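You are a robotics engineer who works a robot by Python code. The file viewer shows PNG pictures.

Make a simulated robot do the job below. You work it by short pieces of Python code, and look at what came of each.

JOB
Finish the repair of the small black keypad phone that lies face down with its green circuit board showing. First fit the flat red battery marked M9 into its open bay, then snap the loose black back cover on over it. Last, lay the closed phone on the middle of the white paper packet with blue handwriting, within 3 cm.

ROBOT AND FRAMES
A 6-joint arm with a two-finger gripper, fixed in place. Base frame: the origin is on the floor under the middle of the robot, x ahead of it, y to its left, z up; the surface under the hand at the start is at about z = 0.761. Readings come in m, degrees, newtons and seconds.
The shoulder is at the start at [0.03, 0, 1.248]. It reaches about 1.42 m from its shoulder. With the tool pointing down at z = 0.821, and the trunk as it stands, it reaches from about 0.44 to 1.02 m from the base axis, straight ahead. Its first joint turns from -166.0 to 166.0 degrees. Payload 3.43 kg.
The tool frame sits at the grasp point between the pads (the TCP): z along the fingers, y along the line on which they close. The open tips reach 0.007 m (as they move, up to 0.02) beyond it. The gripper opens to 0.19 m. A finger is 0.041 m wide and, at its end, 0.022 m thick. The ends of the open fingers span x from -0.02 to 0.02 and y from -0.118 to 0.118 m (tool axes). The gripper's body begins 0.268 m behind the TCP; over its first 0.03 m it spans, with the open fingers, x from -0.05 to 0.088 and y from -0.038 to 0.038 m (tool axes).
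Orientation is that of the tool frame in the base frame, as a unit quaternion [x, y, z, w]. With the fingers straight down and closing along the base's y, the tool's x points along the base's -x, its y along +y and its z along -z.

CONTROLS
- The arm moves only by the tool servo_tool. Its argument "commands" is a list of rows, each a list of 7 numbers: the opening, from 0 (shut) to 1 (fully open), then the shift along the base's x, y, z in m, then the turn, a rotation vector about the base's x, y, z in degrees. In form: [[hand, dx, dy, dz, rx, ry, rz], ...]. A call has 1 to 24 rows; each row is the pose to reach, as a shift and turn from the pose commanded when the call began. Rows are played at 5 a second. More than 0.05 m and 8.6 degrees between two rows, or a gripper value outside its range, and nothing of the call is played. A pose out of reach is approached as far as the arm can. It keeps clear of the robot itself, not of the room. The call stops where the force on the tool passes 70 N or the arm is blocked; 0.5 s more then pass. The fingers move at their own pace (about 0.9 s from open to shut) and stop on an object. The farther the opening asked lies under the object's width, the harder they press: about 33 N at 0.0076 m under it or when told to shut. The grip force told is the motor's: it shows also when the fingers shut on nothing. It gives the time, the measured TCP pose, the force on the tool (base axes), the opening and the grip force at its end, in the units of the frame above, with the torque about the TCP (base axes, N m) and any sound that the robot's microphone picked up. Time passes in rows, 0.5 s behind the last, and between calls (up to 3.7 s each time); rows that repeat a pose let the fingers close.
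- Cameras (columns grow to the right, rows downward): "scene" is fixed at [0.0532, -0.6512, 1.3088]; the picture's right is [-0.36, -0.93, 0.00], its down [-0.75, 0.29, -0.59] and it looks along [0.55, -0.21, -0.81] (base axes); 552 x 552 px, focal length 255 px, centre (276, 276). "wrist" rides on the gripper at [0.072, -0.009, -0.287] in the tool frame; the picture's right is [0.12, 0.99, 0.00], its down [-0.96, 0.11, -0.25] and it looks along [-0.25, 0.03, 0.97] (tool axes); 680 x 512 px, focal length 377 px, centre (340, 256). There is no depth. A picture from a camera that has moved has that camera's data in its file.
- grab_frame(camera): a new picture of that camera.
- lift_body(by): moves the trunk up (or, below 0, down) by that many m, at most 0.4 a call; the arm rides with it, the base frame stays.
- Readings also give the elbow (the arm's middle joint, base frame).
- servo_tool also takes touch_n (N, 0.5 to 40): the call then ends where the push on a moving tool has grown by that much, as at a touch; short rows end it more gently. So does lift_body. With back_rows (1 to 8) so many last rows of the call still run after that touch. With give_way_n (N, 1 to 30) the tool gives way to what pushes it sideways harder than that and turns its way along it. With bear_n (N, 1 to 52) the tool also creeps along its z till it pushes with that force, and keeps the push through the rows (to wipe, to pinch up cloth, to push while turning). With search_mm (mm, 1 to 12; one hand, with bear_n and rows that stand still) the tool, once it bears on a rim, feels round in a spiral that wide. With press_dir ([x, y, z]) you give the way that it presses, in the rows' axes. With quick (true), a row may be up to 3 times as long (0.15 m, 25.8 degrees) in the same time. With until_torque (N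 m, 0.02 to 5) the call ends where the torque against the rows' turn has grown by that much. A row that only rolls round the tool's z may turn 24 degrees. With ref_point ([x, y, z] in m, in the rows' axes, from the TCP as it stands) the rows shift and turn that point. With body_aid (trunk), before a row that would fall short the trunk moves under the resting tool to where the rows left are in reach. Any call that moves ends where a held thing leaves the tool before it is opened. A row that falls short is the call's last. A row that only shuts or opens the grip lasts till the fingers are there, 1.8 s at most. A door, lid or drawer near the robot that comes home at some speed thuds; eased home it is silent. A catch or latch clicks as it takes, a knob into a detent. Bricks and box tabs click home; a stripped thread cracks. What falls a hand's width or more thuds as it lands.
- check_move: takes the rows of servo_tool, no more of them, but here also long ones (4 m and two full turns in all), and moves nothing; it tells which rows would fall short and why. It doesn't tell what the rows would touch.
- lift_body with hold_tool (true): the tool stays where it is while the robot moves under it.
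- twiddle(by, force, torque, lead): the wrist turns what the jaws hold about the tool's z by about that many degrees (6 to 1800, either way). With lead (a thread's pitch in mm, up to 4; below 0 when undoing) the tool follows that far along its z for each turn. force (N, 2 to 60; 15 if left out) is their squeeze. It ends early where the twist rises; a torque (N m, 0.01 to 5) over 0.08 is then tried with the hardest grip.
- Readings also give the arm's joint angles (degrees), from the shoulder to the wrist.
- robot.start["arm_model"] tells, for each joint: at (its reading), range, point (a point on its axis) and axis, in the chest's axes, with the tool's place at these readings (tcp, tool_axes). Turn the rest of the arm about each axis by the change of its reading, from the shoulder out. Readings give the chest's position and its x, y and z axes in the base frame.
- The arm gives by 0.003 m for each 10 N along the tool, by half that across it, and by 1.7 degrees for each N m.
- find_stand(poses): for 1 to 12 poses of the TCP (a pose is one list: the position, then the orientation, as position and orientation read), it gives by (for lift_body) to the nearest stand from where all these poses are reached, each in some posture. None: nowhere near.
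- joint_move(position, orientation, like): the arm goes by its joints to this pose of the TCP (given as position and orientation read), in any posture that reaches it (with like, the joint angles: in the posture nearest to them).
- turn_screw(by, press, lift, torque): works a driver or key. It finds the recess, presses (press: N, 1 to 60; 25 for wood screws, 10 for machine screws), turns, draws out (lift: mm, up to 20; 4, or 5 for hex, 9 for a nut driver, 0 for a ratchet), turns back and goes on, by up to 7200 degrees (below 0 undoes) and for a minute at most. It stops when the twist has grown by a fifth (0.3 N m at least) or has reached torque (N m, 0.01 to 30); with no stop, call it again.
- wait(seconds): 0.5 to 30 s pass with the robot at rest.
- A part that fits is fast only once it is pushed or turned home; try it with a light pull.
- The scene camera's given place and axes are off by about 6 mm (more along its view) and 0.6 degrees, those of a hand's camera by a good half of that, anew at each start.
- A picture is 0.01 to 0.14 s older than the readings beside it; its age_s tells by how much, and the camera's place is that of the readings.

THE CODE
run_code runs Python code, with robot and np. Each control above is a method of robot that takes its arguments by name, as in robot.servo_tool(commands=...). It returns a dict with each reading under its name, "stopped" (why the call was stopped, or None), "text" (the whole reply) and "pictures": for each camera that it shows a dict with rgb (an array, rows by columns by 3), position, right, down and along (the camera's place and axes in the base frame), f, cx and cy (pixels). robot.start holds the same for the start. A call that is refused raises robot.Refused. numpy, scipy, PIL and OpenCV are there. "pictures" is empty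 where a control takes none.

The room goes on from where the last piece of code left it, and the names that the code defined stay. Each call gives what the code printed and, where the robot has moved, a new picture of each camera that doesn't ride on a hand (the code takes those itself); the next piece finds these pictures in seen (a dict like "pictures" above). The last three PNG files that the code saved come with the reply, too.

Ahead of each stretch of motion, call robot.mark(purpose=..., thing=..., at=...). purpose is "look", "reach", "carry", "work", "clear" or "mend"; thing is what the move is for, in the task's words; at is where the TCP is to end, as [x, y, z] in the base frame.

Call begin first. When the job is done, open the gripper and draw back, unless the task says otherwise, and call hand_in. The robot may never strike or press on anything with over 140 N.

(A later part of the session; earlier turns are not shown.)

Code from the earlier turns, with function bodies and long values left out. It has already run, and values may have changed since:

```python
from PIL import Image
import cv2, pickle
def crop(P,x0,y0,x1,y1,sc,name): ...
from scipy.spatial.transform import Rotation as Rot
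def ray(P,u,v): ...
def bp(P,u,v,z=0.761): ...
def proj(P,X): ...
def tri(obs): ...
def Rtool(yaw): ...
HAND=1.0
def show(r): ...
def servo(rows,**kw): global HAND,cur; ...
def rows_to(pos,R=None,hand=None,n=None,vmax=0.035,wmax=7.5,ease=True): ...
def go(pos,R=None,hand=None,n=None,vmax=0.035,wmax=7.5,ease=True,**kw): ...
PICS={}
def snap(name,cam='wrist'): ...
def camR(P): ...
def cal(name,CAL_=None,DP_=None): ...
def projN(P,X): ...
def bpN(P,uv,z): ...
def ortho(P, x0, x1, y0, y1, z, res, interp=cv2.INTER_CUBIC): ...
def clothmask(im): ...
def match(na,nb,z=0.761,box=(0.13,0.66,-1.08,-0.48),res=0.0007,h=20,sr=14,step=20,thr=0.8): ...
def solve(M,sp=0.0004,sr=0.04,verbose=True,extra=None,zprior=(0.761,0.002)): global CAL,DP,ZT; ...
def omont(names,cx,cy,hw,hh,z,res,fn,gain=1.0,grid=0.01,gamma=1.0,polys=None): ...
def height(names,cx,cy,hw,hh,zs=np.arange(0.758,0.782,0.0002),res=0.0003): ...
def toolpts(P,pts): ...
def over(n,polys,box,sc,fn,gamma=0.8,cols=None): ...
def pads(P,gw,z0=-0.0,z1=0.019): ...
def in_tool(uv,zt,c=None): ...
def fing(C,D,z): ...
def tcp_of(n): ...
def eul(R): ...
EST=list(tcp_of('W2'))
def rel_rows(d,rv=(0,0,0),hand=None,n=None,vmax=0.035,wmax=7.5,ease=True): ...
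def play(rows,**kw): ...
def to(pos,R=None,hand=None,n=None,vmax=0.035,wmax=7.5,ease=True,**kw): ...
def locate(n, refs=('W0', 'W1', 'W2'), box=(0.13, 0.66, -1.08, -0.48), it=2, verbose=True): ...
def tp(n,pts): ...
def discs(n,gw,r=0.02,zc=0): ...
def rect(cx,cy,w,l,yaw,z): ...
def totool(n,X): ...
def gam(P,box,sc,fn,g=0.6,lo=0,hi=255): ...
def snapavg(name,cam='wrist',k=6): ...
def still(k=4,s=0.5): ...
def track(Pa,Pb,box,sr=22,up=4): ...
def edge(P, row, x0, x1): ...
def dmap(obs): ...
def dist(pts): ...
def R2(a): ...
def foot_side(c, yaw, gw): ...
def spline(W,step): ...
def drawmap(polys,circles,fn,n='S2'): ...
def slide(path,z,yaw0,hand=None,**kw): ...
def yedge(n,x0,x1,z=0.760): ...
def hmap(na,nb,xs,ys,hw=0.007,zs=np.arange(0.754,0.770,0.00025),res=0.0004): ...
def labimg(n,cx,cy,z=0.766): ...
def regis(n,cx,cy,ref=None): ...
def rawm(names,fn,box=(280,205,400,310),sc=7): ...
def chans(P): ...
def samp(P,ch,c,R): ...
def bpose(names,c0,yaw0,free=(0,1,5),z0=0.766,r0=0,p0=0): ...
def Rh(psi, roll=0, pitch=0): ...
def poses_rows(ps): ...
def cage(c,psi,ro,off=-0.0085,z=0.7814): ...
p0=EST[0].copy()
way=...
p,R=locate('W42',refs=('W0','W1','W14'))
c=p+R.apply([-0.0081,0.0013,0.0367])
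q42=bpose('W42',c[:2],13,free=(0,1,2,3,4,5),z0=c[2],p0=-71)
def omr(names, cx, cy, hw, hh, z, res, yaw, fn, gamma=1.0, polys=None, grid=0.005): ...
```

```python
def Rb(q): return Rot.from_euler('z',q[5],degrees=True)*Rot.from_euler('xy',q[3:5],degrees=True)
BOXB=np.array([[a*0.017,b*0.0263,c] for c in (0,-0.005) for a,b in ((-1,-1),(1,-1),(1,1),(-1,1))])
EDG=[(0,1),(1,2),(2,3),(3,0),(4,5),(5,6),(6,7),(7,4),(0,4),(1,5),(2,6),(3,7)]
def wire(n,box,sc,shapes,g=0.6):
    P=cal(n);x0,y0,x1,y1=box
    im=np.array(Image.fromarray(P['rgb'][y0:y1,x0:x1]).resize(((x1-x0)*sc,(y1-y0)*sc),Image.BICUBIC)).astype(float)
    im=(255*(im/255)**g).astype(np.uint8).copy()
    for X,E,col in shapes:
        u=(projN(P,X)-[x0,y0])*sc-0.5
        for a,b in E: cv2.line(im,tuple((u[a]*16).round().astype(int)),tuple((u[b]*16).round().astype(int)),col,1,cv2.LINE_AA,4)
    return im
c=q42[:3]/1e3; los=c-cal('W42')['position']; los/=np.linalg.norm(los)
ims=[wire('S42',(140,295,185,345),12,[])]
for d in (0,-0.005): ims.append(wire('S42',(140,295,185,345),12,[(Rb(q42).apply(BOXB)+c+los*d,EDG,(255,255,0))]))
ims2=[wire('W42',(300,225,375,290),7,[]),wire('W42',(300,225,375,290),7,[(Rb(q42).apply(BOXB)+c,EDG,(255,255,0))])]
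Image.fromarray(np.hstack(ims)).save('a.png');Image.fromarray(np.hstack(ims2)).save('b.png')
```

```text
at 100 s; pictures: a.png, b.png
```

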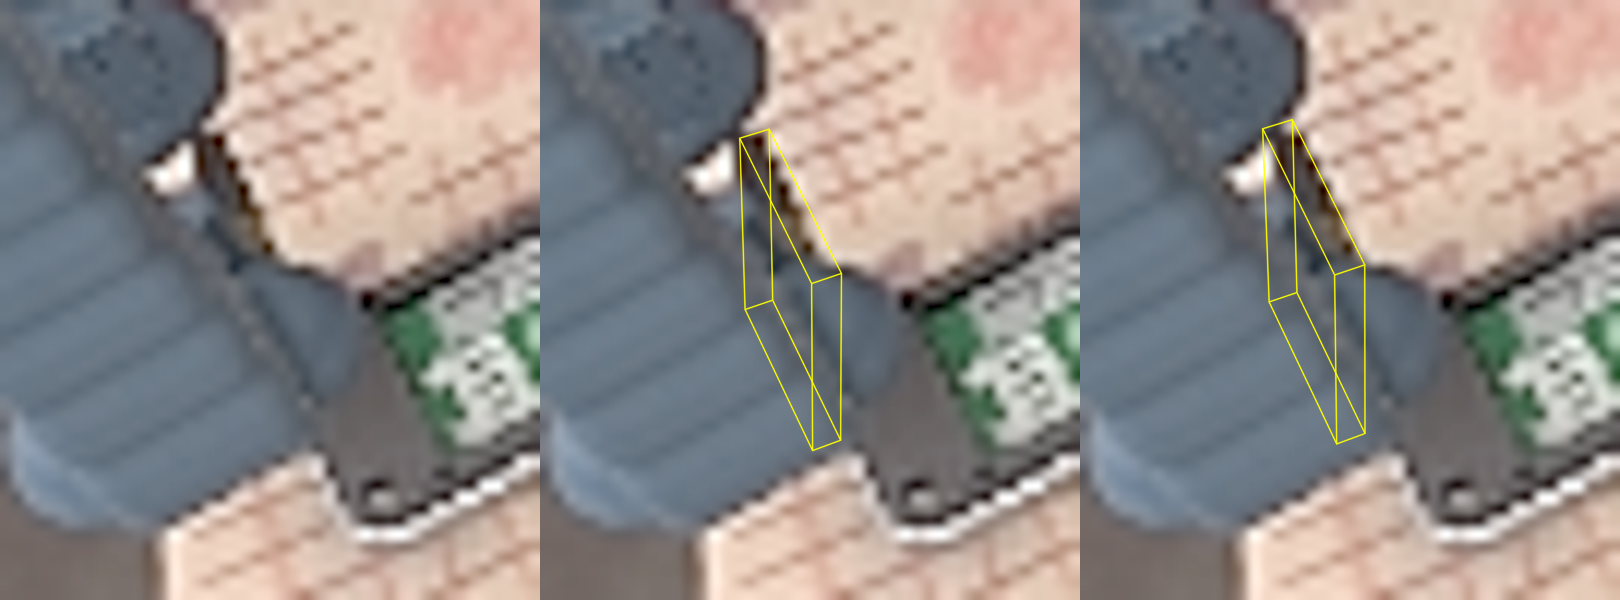

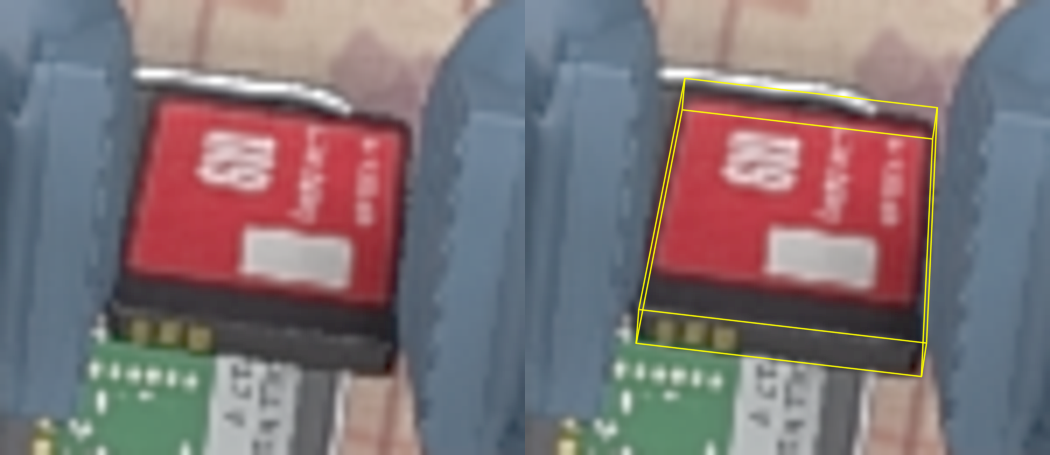

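```python
PH=np.array([0.3838,-0.5614]); PY=12.5
def ph(u,v,z): return np.array([*(PH+Rot.from_euler('z',PY,degrees=True).apply([u,v,0])[:2]),z])
def inph(X):
    X=np.atleast_2d(X); d=Rot.from_euler('z',-PY,degrees=True).apply(X-[*PH,0]); return d
t42,Rt42=tcp_of('W42')
cB=Rt42.inv().apply(c+los*-0.003-t42); RB=Rt42.inv()*Rb(q42)
Bt=cB+RB.apply([0,0.0263,-0.005])   # low edge's middle, tool axes
print(cB,Bt,inph(t42+Rt42.apply(Bt)))
Rg=Rot.from_euler('z',PY,degrees=True)*Rot.from_euler('x',-21.5,degrees=True)*RB.inv()
print('goal hand',(Rot.from_euler('z',-PY,degrees=True)*Rg*Rtool(-90).inv()).as_euler('xyz',degrees=True))
from scipy.spatial.transform import Slerp
B0=EST[0]+EST[1].apply(Bt); B1=ph(0,0.028,0.7815)
sl=Slerp([0,1],Rot.concatenate([EST[1],Rg])); ps=[];N=14
for i in range(1,N+1):
    t=i/N; s=0.25*t+0.75*(3*t*t-2*t**3); R=sl(s); B=B0+(B1-B0)*s+np.array([0,0,0.010*np.sin(np.pi*s)])
    ps.append((HAND,B-R.apply(Bt),R))
rows=poses_rows(ps); print(np.round([p[1] for p in ps],4))
fin=poses_rows([(HAND,ph(0,0.034,0.766)-Rg.apply(Bt),Rg)])
print(robot.check_move(commands=[[float(x) for x in r] for r in rows+fin])['text'])
```

```text
[-0.0074  0.0012  0.0339] [-0.0031  0.0021  0.0603] [[0.0106 0.0576 0.7875]]
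goal hand [48.4     1.5239  1.1583]
[[ 0.3786 -0.5024  0.8486]
 [ 0.3791 -0.5063  0.8498]
 [ 0.3797 -0.5116  0.8512]
 [ 0.3805 -0.5178  0.8524]
 [ 0.3813 -0.5249  0.853 ]
 [ 0.3822 -0.5323  0.8525]
 [ 0.3831 -0.54    0.8508]
 [ 0.384  -0.5474  0.8477]
 [ 0.3848 -0.5545  0.8436]
 [ 0.3855 -0.5609  0.8388]
 [ 0.3861 -0.5664  0.8339]
 [ 0.3865 -0.5709  0.8294]
 [ 0.3868 -0.5742  0.826 ]
 [ 0.387  -0.5761  0.8238]]
every row is in reach
at 100 s; pictures: scene
```

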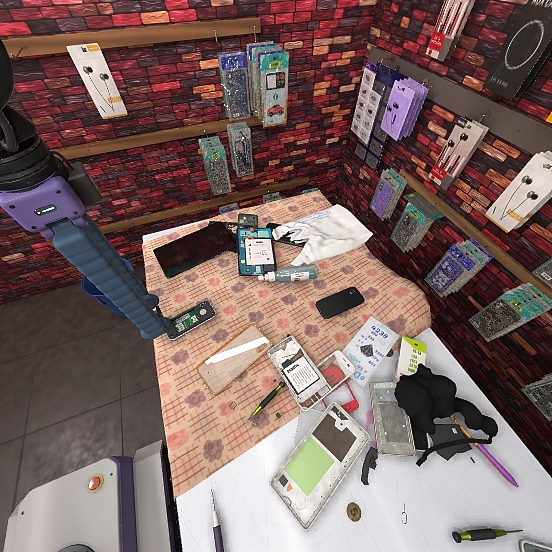

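```python
Image.fromarray(np.vstack([np.hstack([PICS['W0']['rgb'],PICS['W1']['rgb']]),np.hstack([PICS['W2']['rgb'],PICS['W3']['rgb']])])).save('a.png')
gam(PICS['S42'],(330,0,552,340),4,'b.png',g=0.8)
print(robot.start['arm_model'])
```

```text
{'at': [69.49, 37.24, 0.0, 102.22, 0.0, 40.54, -69.48], 'range': [[-164.0, 164.0], [-84.0, 118.0], [0.0, 0.0], [2.0, 147.0], [-164.0, 164.0], [-115.0, 115.0], [-172.0, 172.0]], 'point': [[0.0296, 0.0001, -0.1765], [0.0295, 0.0001, 0.0015], [0.0657, -0.0968, 0.1377], [0.1628, -0.3565, 0.4281], [0.2061, -0.4723, 0.3528], [0.2728, -0.6503, 0.1307], [0.2728, -0.6503, 0.0607]], 'axis': [[0.0004, -0.0001, -1.0], [0.9366, 0.3504, 0.0003], [0.0, 0.0, 0.0], [0.9366, 0.3504, 0.0003], [0.228, -0.6089, -0.7598], [0.9366, 0.3504, 0.0003], [0.0004, -0.0001, -1.0]], 'slides': [False, False, False, False, False, False, False], 'tcp': [0.273, -0.6503, -0.2843], 'tool_axes': [[-1.0, 0.0002, -0.0004], [0.0002, 1.0, -0.0001], [0.0004, -0.0001, -1.0]]}
at 100 s; pictures: a.png, b.png
```

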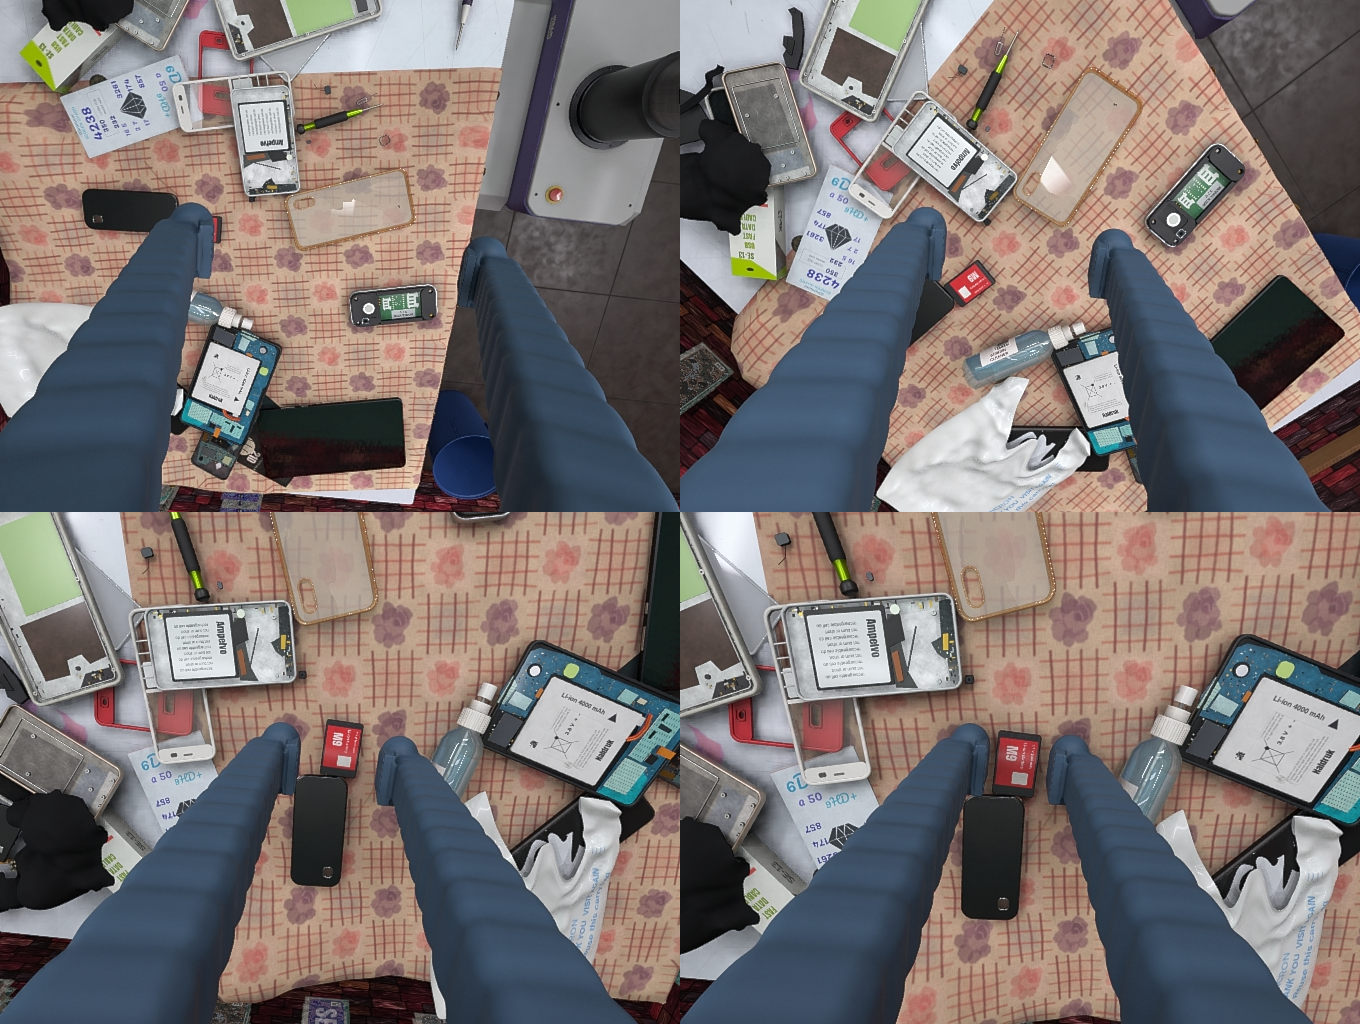

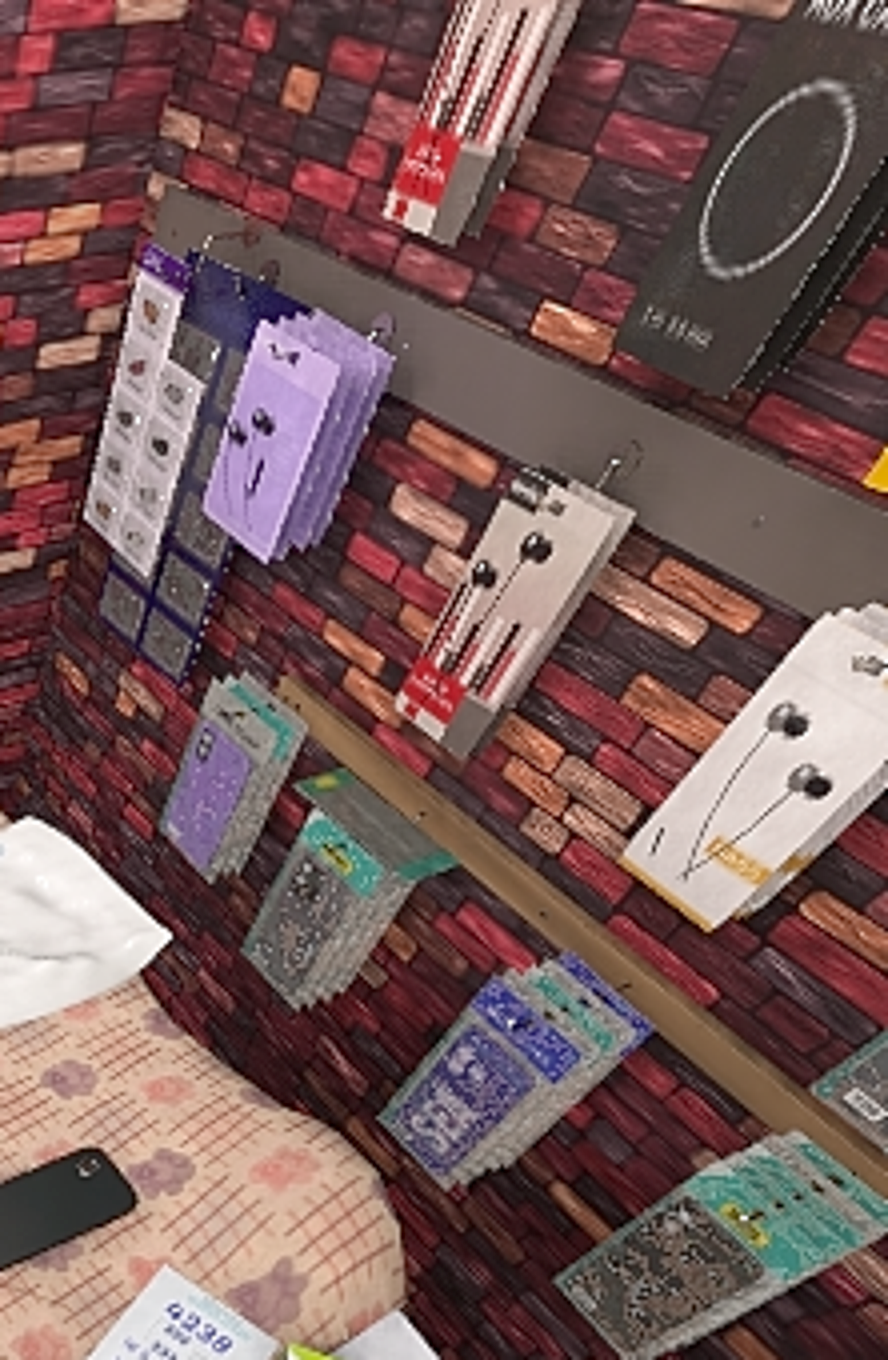

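```python
X,e=tri([(cal('S42'),438,281),(cal('W3'),322,503)]);print(X,e)
if X[1]<-1.15:
    robot.mark(purpose='carry',thing='red battery M9',at=[float(x) for x in ps[-1][1]])
    r=play(rows)
    snapavg('W43','wrist',8); snapavg('S43','scene',8)
    Image.fromarray(PICS['W43']['rgb']).resize((1360,1024),Image.LANCZOS).save('a.png')
    gam(PICS['S43'],(140,270,240,360),10,'b.png',g=0.7)
    gam(PICS['W43'],(275,180,400,320),8,'c.png',g=0.6)
```

```text
[ 0.3547 -1.444   0.4606] [array([-3.85,  4.74]), array([ 2.18, 13.39])]
{'time': 102.8, 'position': [0.386, -0.5785, 0.8231], 'force': [0.3, -0.7, 0.2], 'ft_torque': [-0.01, 0.03, 0.05], 'grip_width': 0.0333, 'grip_force': 8.8, 'stopped': None} rot [ -2.1   48.17 -77.77]
    ['joint angles: [63.5, 85.5, 0.0, 30.2, 9.2, 111.7, 13.0]', "joints allow a turn about the tool's z of: [160.0, -180.0]"]
    EST [ 0.387  -0.5761  0.8238] [ -2.2946  48.3772 -78.0574]
at 103 s; pictures: scene, a.png, b.png, c.png
```

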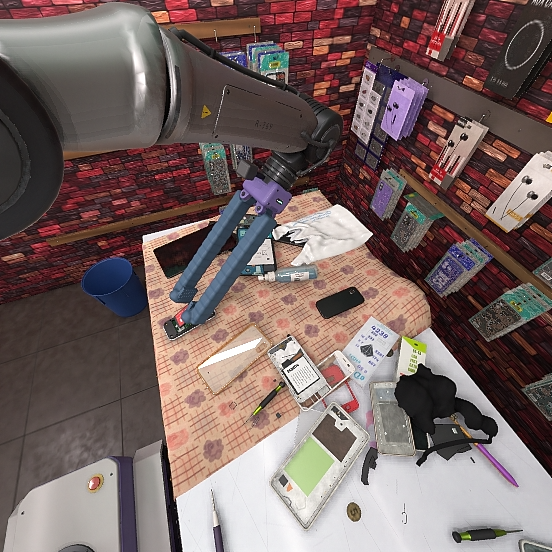

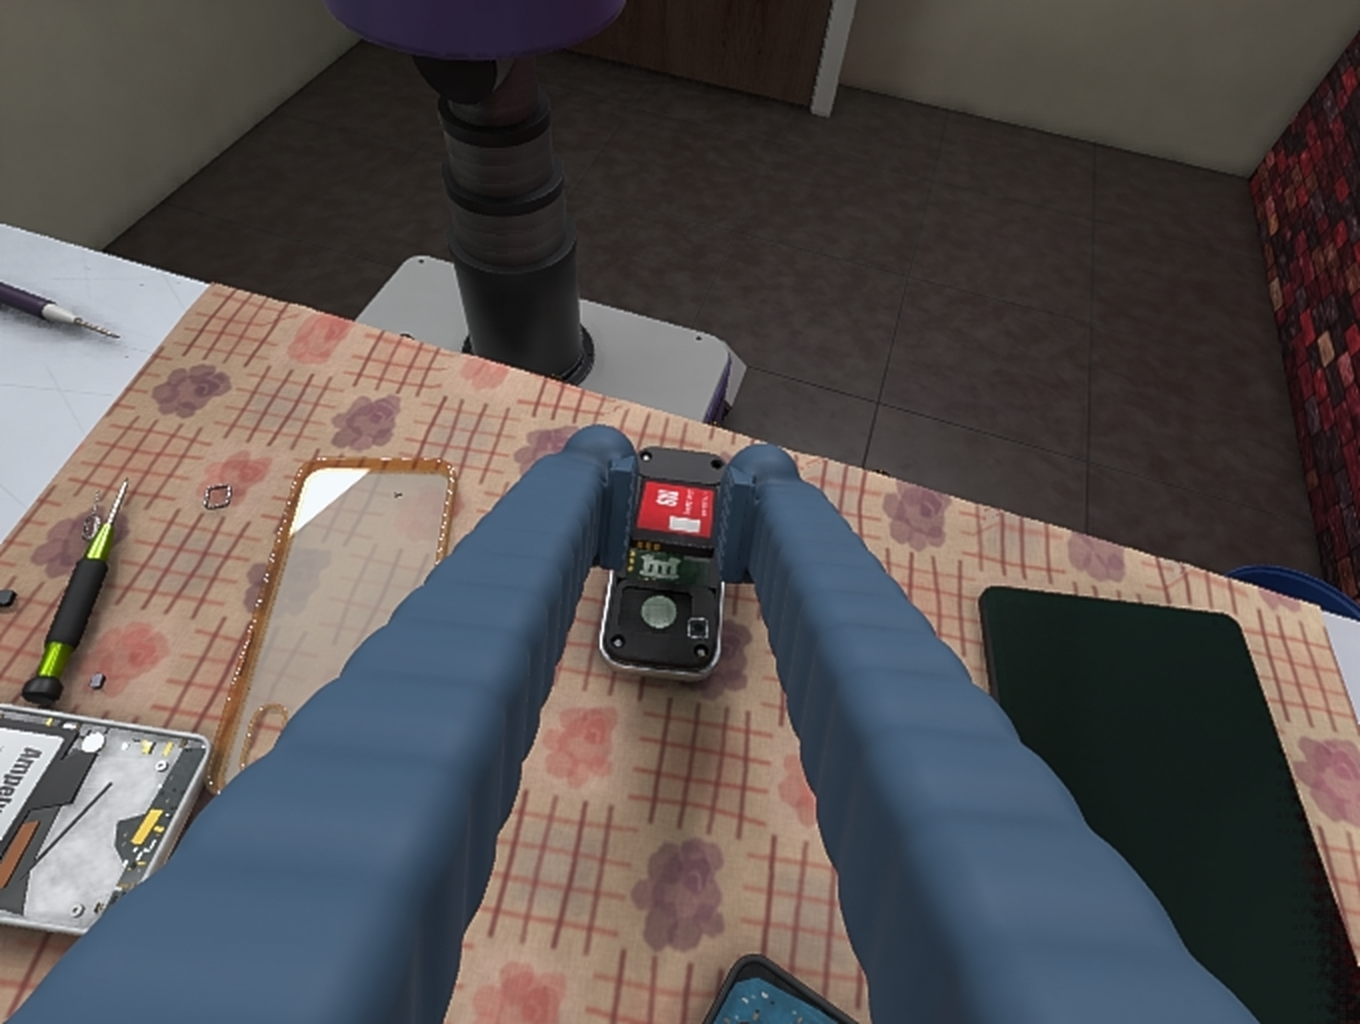

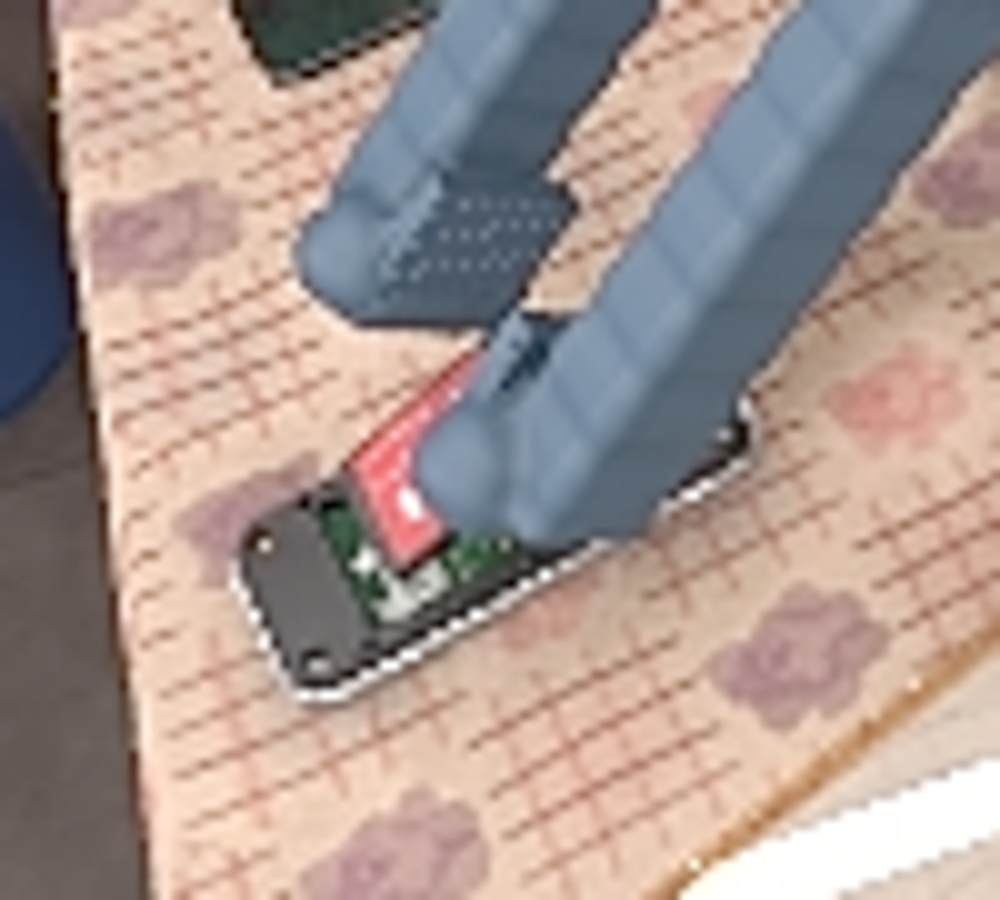

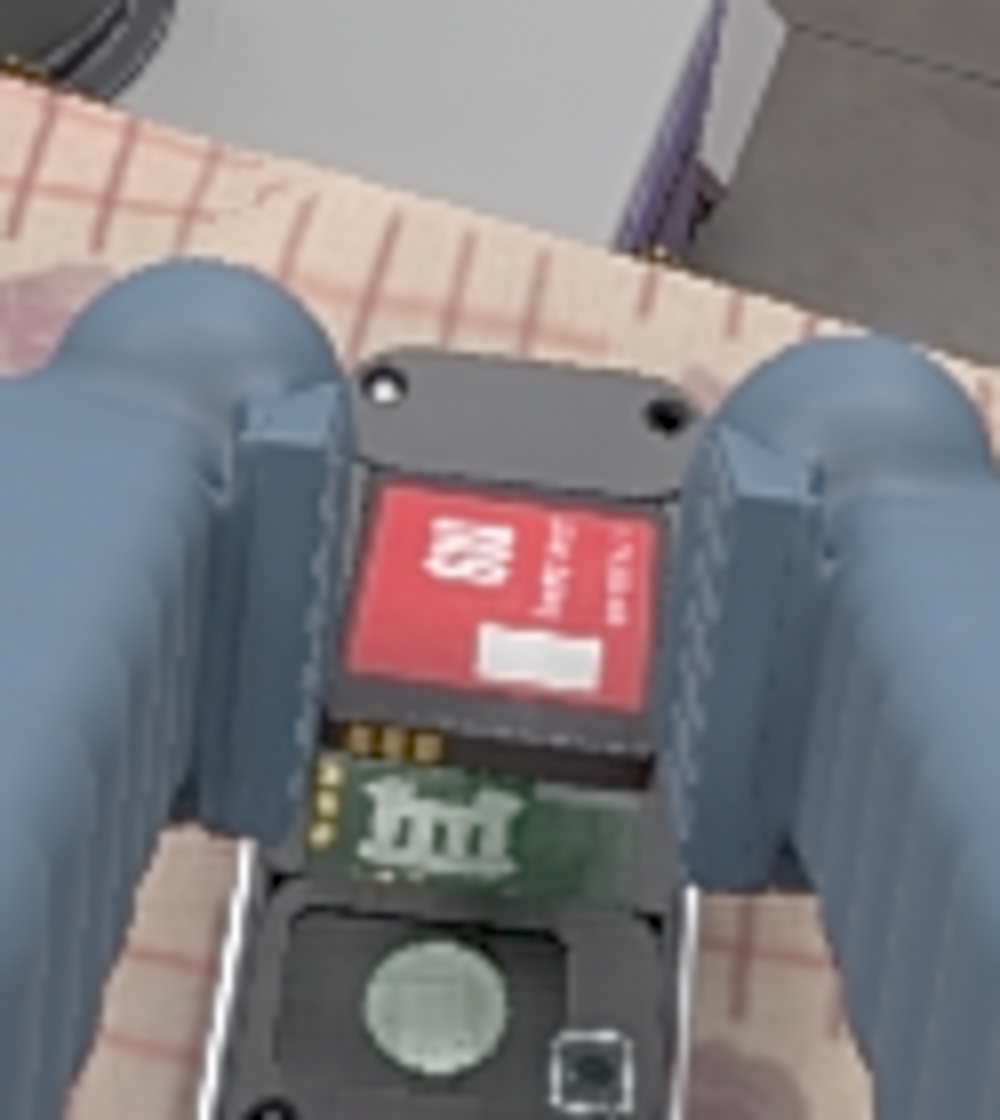

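```python
p,R=locate('W43',refs=('W0','W1','W14','W42'))
c=p+R.apply(cB); Rq=R*RB; e=Rq.as_euler('xyz',degrees=True); print(c,e)
q43=bpose('W43',c[:2],e[2],free=(0,1,2,3,4,5),z0=c[2],p0=e[0],r0=e[1])
BAY=np.array([ph(a*0.018,v,z) for z in (0.7725,0.7675) for a,v in ((-1,-0.0195),(1,-0.0195),(1,0.0365),(-1,0.0365))])
c43=q43[:3]/1e3; los=c43-cal('W43')['position']; los/=np.linalg.norm(los)
ims=[wire('S43',(160,298,205,345),12,[])]
for d in (0,-0.005): 
    X=Rb(q43).apply(BOXB)+c43+los*d; print(d,(inph(X)*1e3).round(1).tolist())
    ims.append(wire('S43',(160,298,205,345),12,[(X,EDG,(255,255,0)),(BAY,EDG[:4],(0,255,255))]))
ims2=[wire('W43',(300,215,375,305),10,[]),wire('W43',(300,215,375,305),10,[(Rb(q43).apply(BOXB)+c43,EDG,(255,255,0)),(BAY,EDG,(0,255,255))])]
Image.fromarray(np.hstack(ims)).save('a.png');Image.fromarray(np.hstack(ims2)).save('b.png')
omr(['W1','W42','W43'],0.3838,-0.5614,0.032,0.066,0.7725,0.00014,12.5,'c.png',gamma=0.6)
```

```text
W43 n 213 tcp [ 0.388  -0.5756  0.8246] [ -2.3111  48.0268 -77.8651] res 0.08024052872043702
[ 0.3836 -0.5558  0.7964] [-21.8502   0.0144  12.7045]
['W43'] c [ 383.4 -554.6  793.3] pitch/roll/yaw [-23.3  -0.1  12.5] in tool [-8.9  1.4 36.9] res 0.204
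0 [[-15.9, -17.5, 803.7], [18.1, -17.4, 803.7], [18.1, 30.9, 782.9], [-15.9, 30.9, 782.9], [-15.9, -19.4, 799.1], [18.1, -19.4, 799.1], [18.1, 28.9, 778.3], [-15.9, 28.9, 778.3]]
-0.005 [[-15.9, -20.3, 807.8], [18.1, -20.2, 807.9], [18.1, 28.1, 787.0], [-15.9, 28.1, 787.0], [-15.9, -22.2, 803.2], [18.1, -22.2, 803.3], [18.1, 26.1, 782.5], [-15.9, 26.1, 782.4]]
at 103 s; pictures: a.png, b.png, c.png
```

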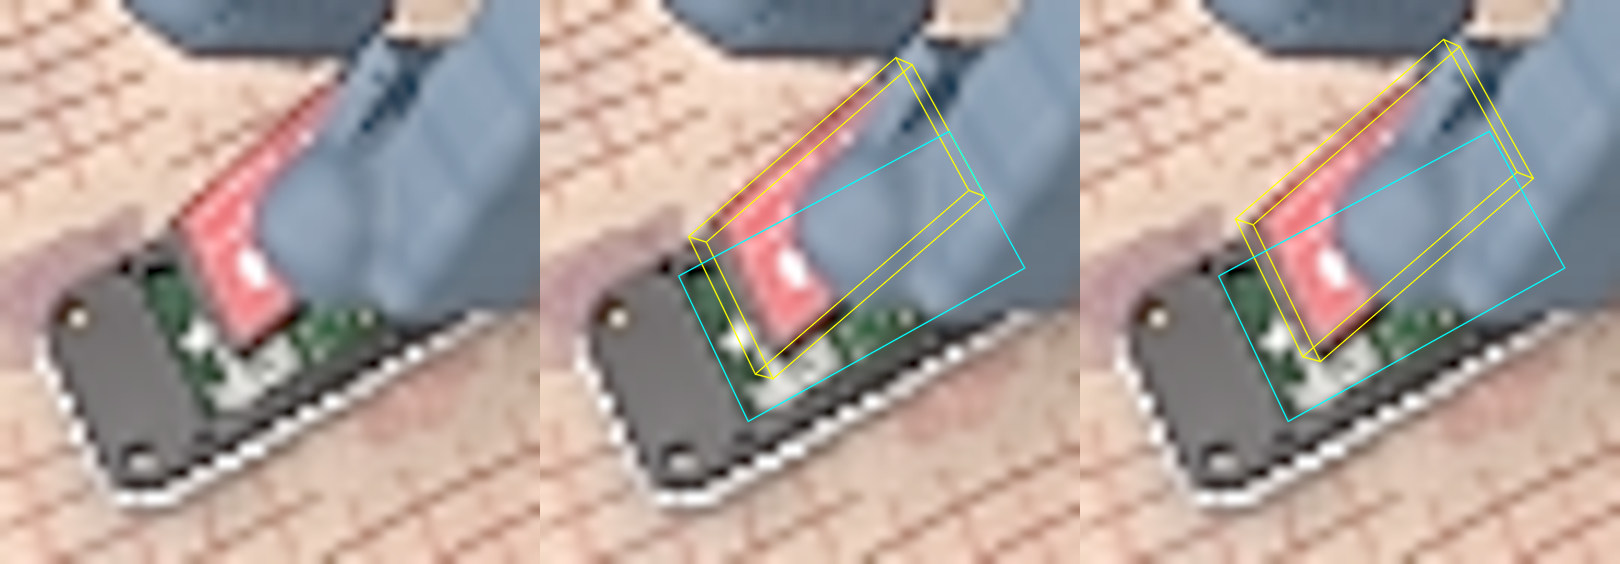

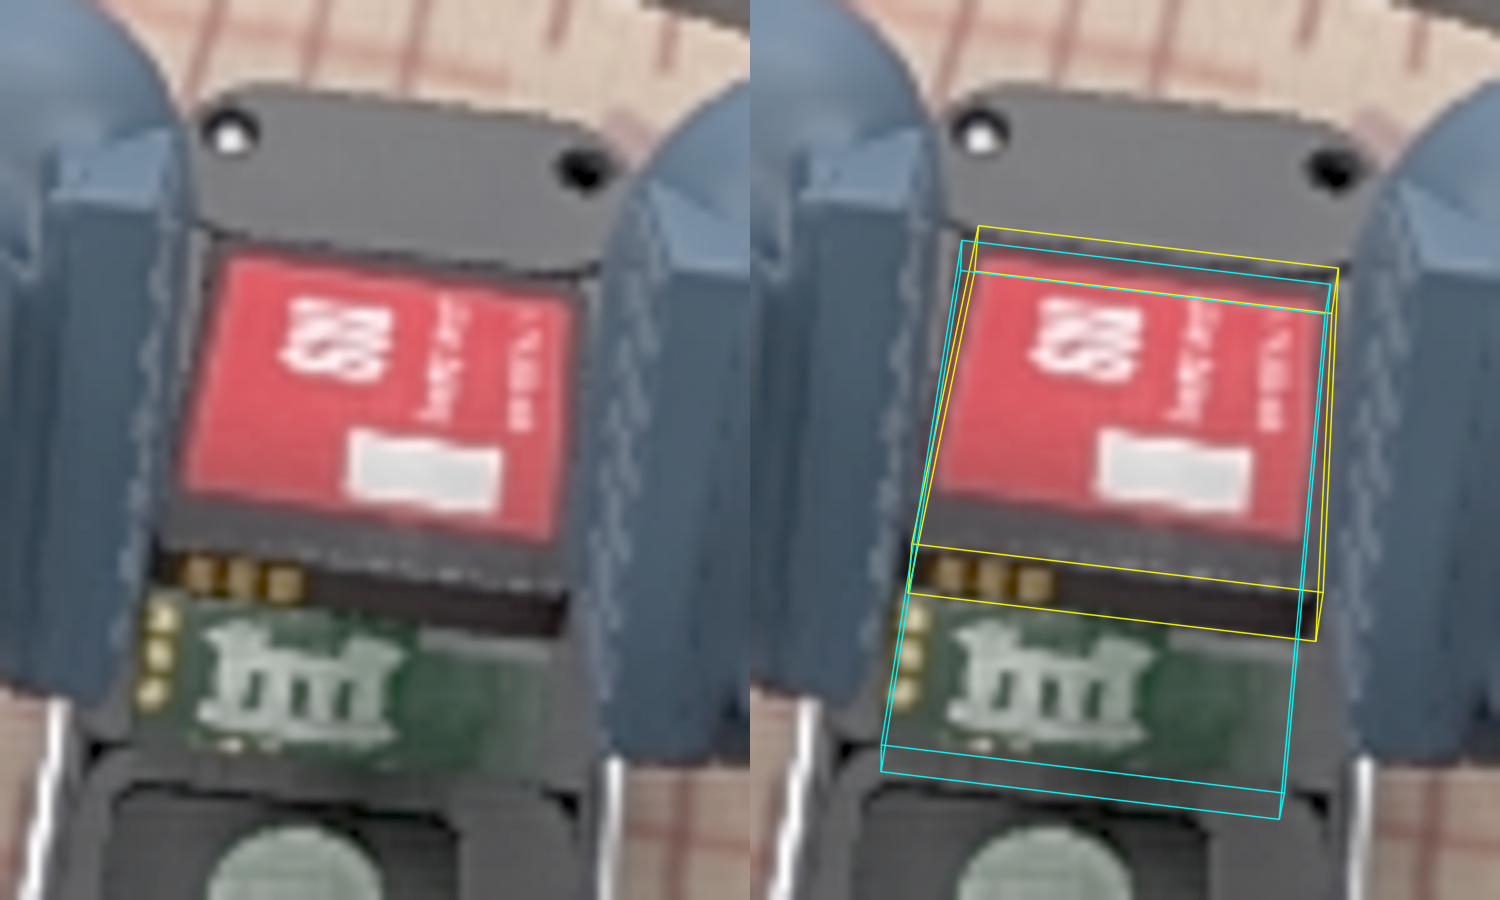

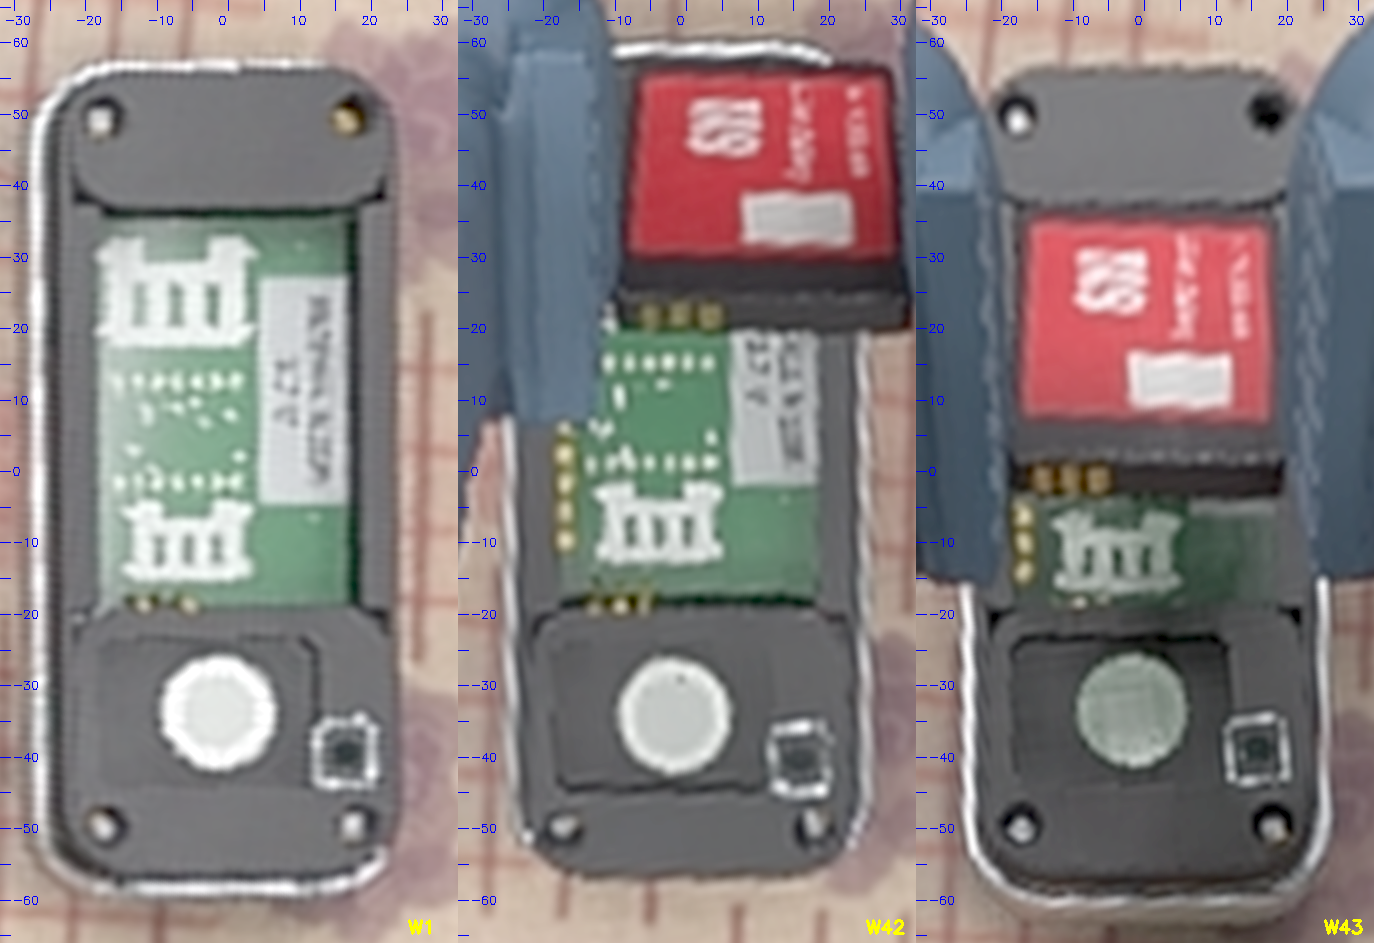

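```python
q3=bpose('W3',(0.3055,-0.822),0,free=(0,1,5))
omr(['W1','W2','W3'],q3[0]/1e3,q3[1]/1e3,0.025,0.035,0.766,0.0001,q3[5],'a.png',gamma=0.6,polys=[(Rb(q3).apply(BOXB)+q3[:3]/1e3)[:4]])
def onplane(P,uv,c,n):
    uv=np.asarray(uv,float)
    d=P['along']+np.outer((uv[:,0]-P['cx'])/P['f'],P['right'])+np.outer((uv[:,1]-P['cy'])/P['f'],P['down'])
    return P['position']+d*(((c-P['position'])@n)/(d@n))[:,None]
uv=np.array([[228,255],[572,298],[552,541],[183,490],[222,240],[585,282],[570,594],[160,547]])/10+[300,215]
X=onplane(cal('W43'),uv,c43,Rb(q43).apply([0,0,1])); print((Rb(q43).inv().apply(X-c43)*1e3).round(1))
```

```text
['W3'] c [ 308.3 -824.3  766. ] pitch/roll/yaw [ 0.   0.  -0.2] in tool [-1.7 -1.3 13.9] res 0.000
[[-16.5  21.    0. ]
 [ 15.6  20.5  -0. ]
 [ 15.  -19.2  -0. ]
 [-16.2 -18.2  -0. ]
 [-17.3  23.5  -0. ]
 [ 16.7  23.7   0. ]
 [ 16.7 -26.6   0. ]
 [-17.1 -26.8   0. ]]
at 103 s; pictures: a.png
```

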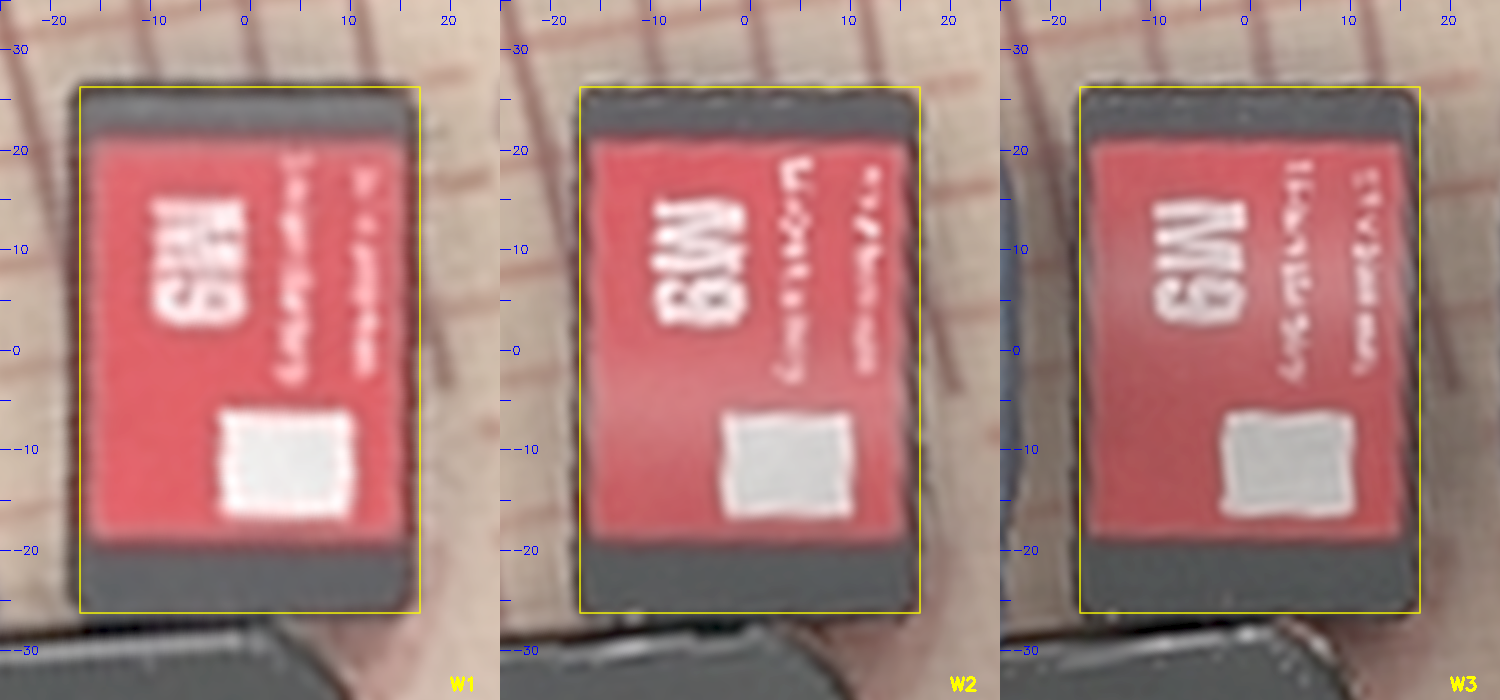

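```python
RP=Rot.from_euler('z',PY,degrees=True)
d=RP.apply([-0.0007,0.0064,-0.0125])
robot.mark(purpose='carry',thing='red battery M9',at=[float(x) for x in EST[0]+d])
r=play([[HAND,*(d*s),0,0,0] for s in (0.2,0.45,0.65,0.8,0.9,1.0)],touch_n=2.0)
def look_b(k,box=(300,215,375,305)):
    w,s='W%d'%k,'S%d'%k
    snapavg(w,'wrist',8); snapavg(s,'scene',8)
    p,R=locate(w,refs=('W1','W14','W42','W43'))
    c=p+R.apply([-0.0089,0.0014,0.0369]); e=(R*tcp_of('W43')[1].inv()*Rb(q43)).as_euler('xyz',degrees=True)
    q=bpose(w,c[:2],e[2],free=(0,1,2,3,4,5),z0=c[2],p0=e[0],r0=e[1])
    c=q[:3]/1e3; l=c-cal(w)['position']; l/=np.linalg.norm(l); X=Rb(q).apply(BOXB)+c-0.0045*l
    print((inph(X)*1e3).round(1).tolist())
    Image.fromarray(np.hstack([wire(s,(160,298,205,345),12,[]),wire(s,(160,298,205,345),12,[(X,EDG,(255,255,0)),(BAY,EDG[:4],(0,255,255))])])).save('a.png')
    Image.fromarray(np.hstack([wire(w,box,10,[]),wire(w,box,10,[(X,EDG,(255,255,0)),(BAY,EDG,(0,255,255))])])).save('b.png')
    omr(['W43',w],0.3838,-0.5614,0.032,0.066,0.7725,0.00014,12.5,'c.png',gamma=0.6)
    return q
q44=look_b(44)
```

```text
{'time': 104.4, 'position': [0.3842, -0.5701, 0.811], 'force': [0.4, -1.0, 0.3], 'ft_torque': [0.05, 0.01, 0.0], 'grip_width': 0.0333, 'grip_force': 8.5, 'stopped': None} rot [ -2.03  48.34 -77.64]
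    ['joint angles: [63.5, 85.3, 0.0, 32.6, 9.1, 109.6, 12.6]', "joints allow a turn about the tool's z of: [160.0, -180.0]"]
    EST [ 0.3849 -0.57    0.8113] [ -2.2946  48.3772 -78.0574]
W44 n 200 tcp [ 0.3851 -0.5698  0.8115] [ -2.2877  48.1896 -77.8694] res 0.05476218930147061
['W44'] c [ 380.1 -546.9  778.7] pitch/roll/yaw [-20.9   0.5  12.5] in tool [-8.8  1.5 39.3] res 0.188
[[-17.4, -12.1, 791.9], [16.6, -12.1, 791.7], [16.5, 37.0, 772.9], [-17.5, 37.0, 773.2], [-17.4, -13.9, 787.3], [16.6, -13.9, 787.0], [16.4, 35.3, 768.3], [-17.6, 35.3, 768.5]]
at 104 s; pictures: scene, a.png, b.png, c.png
```

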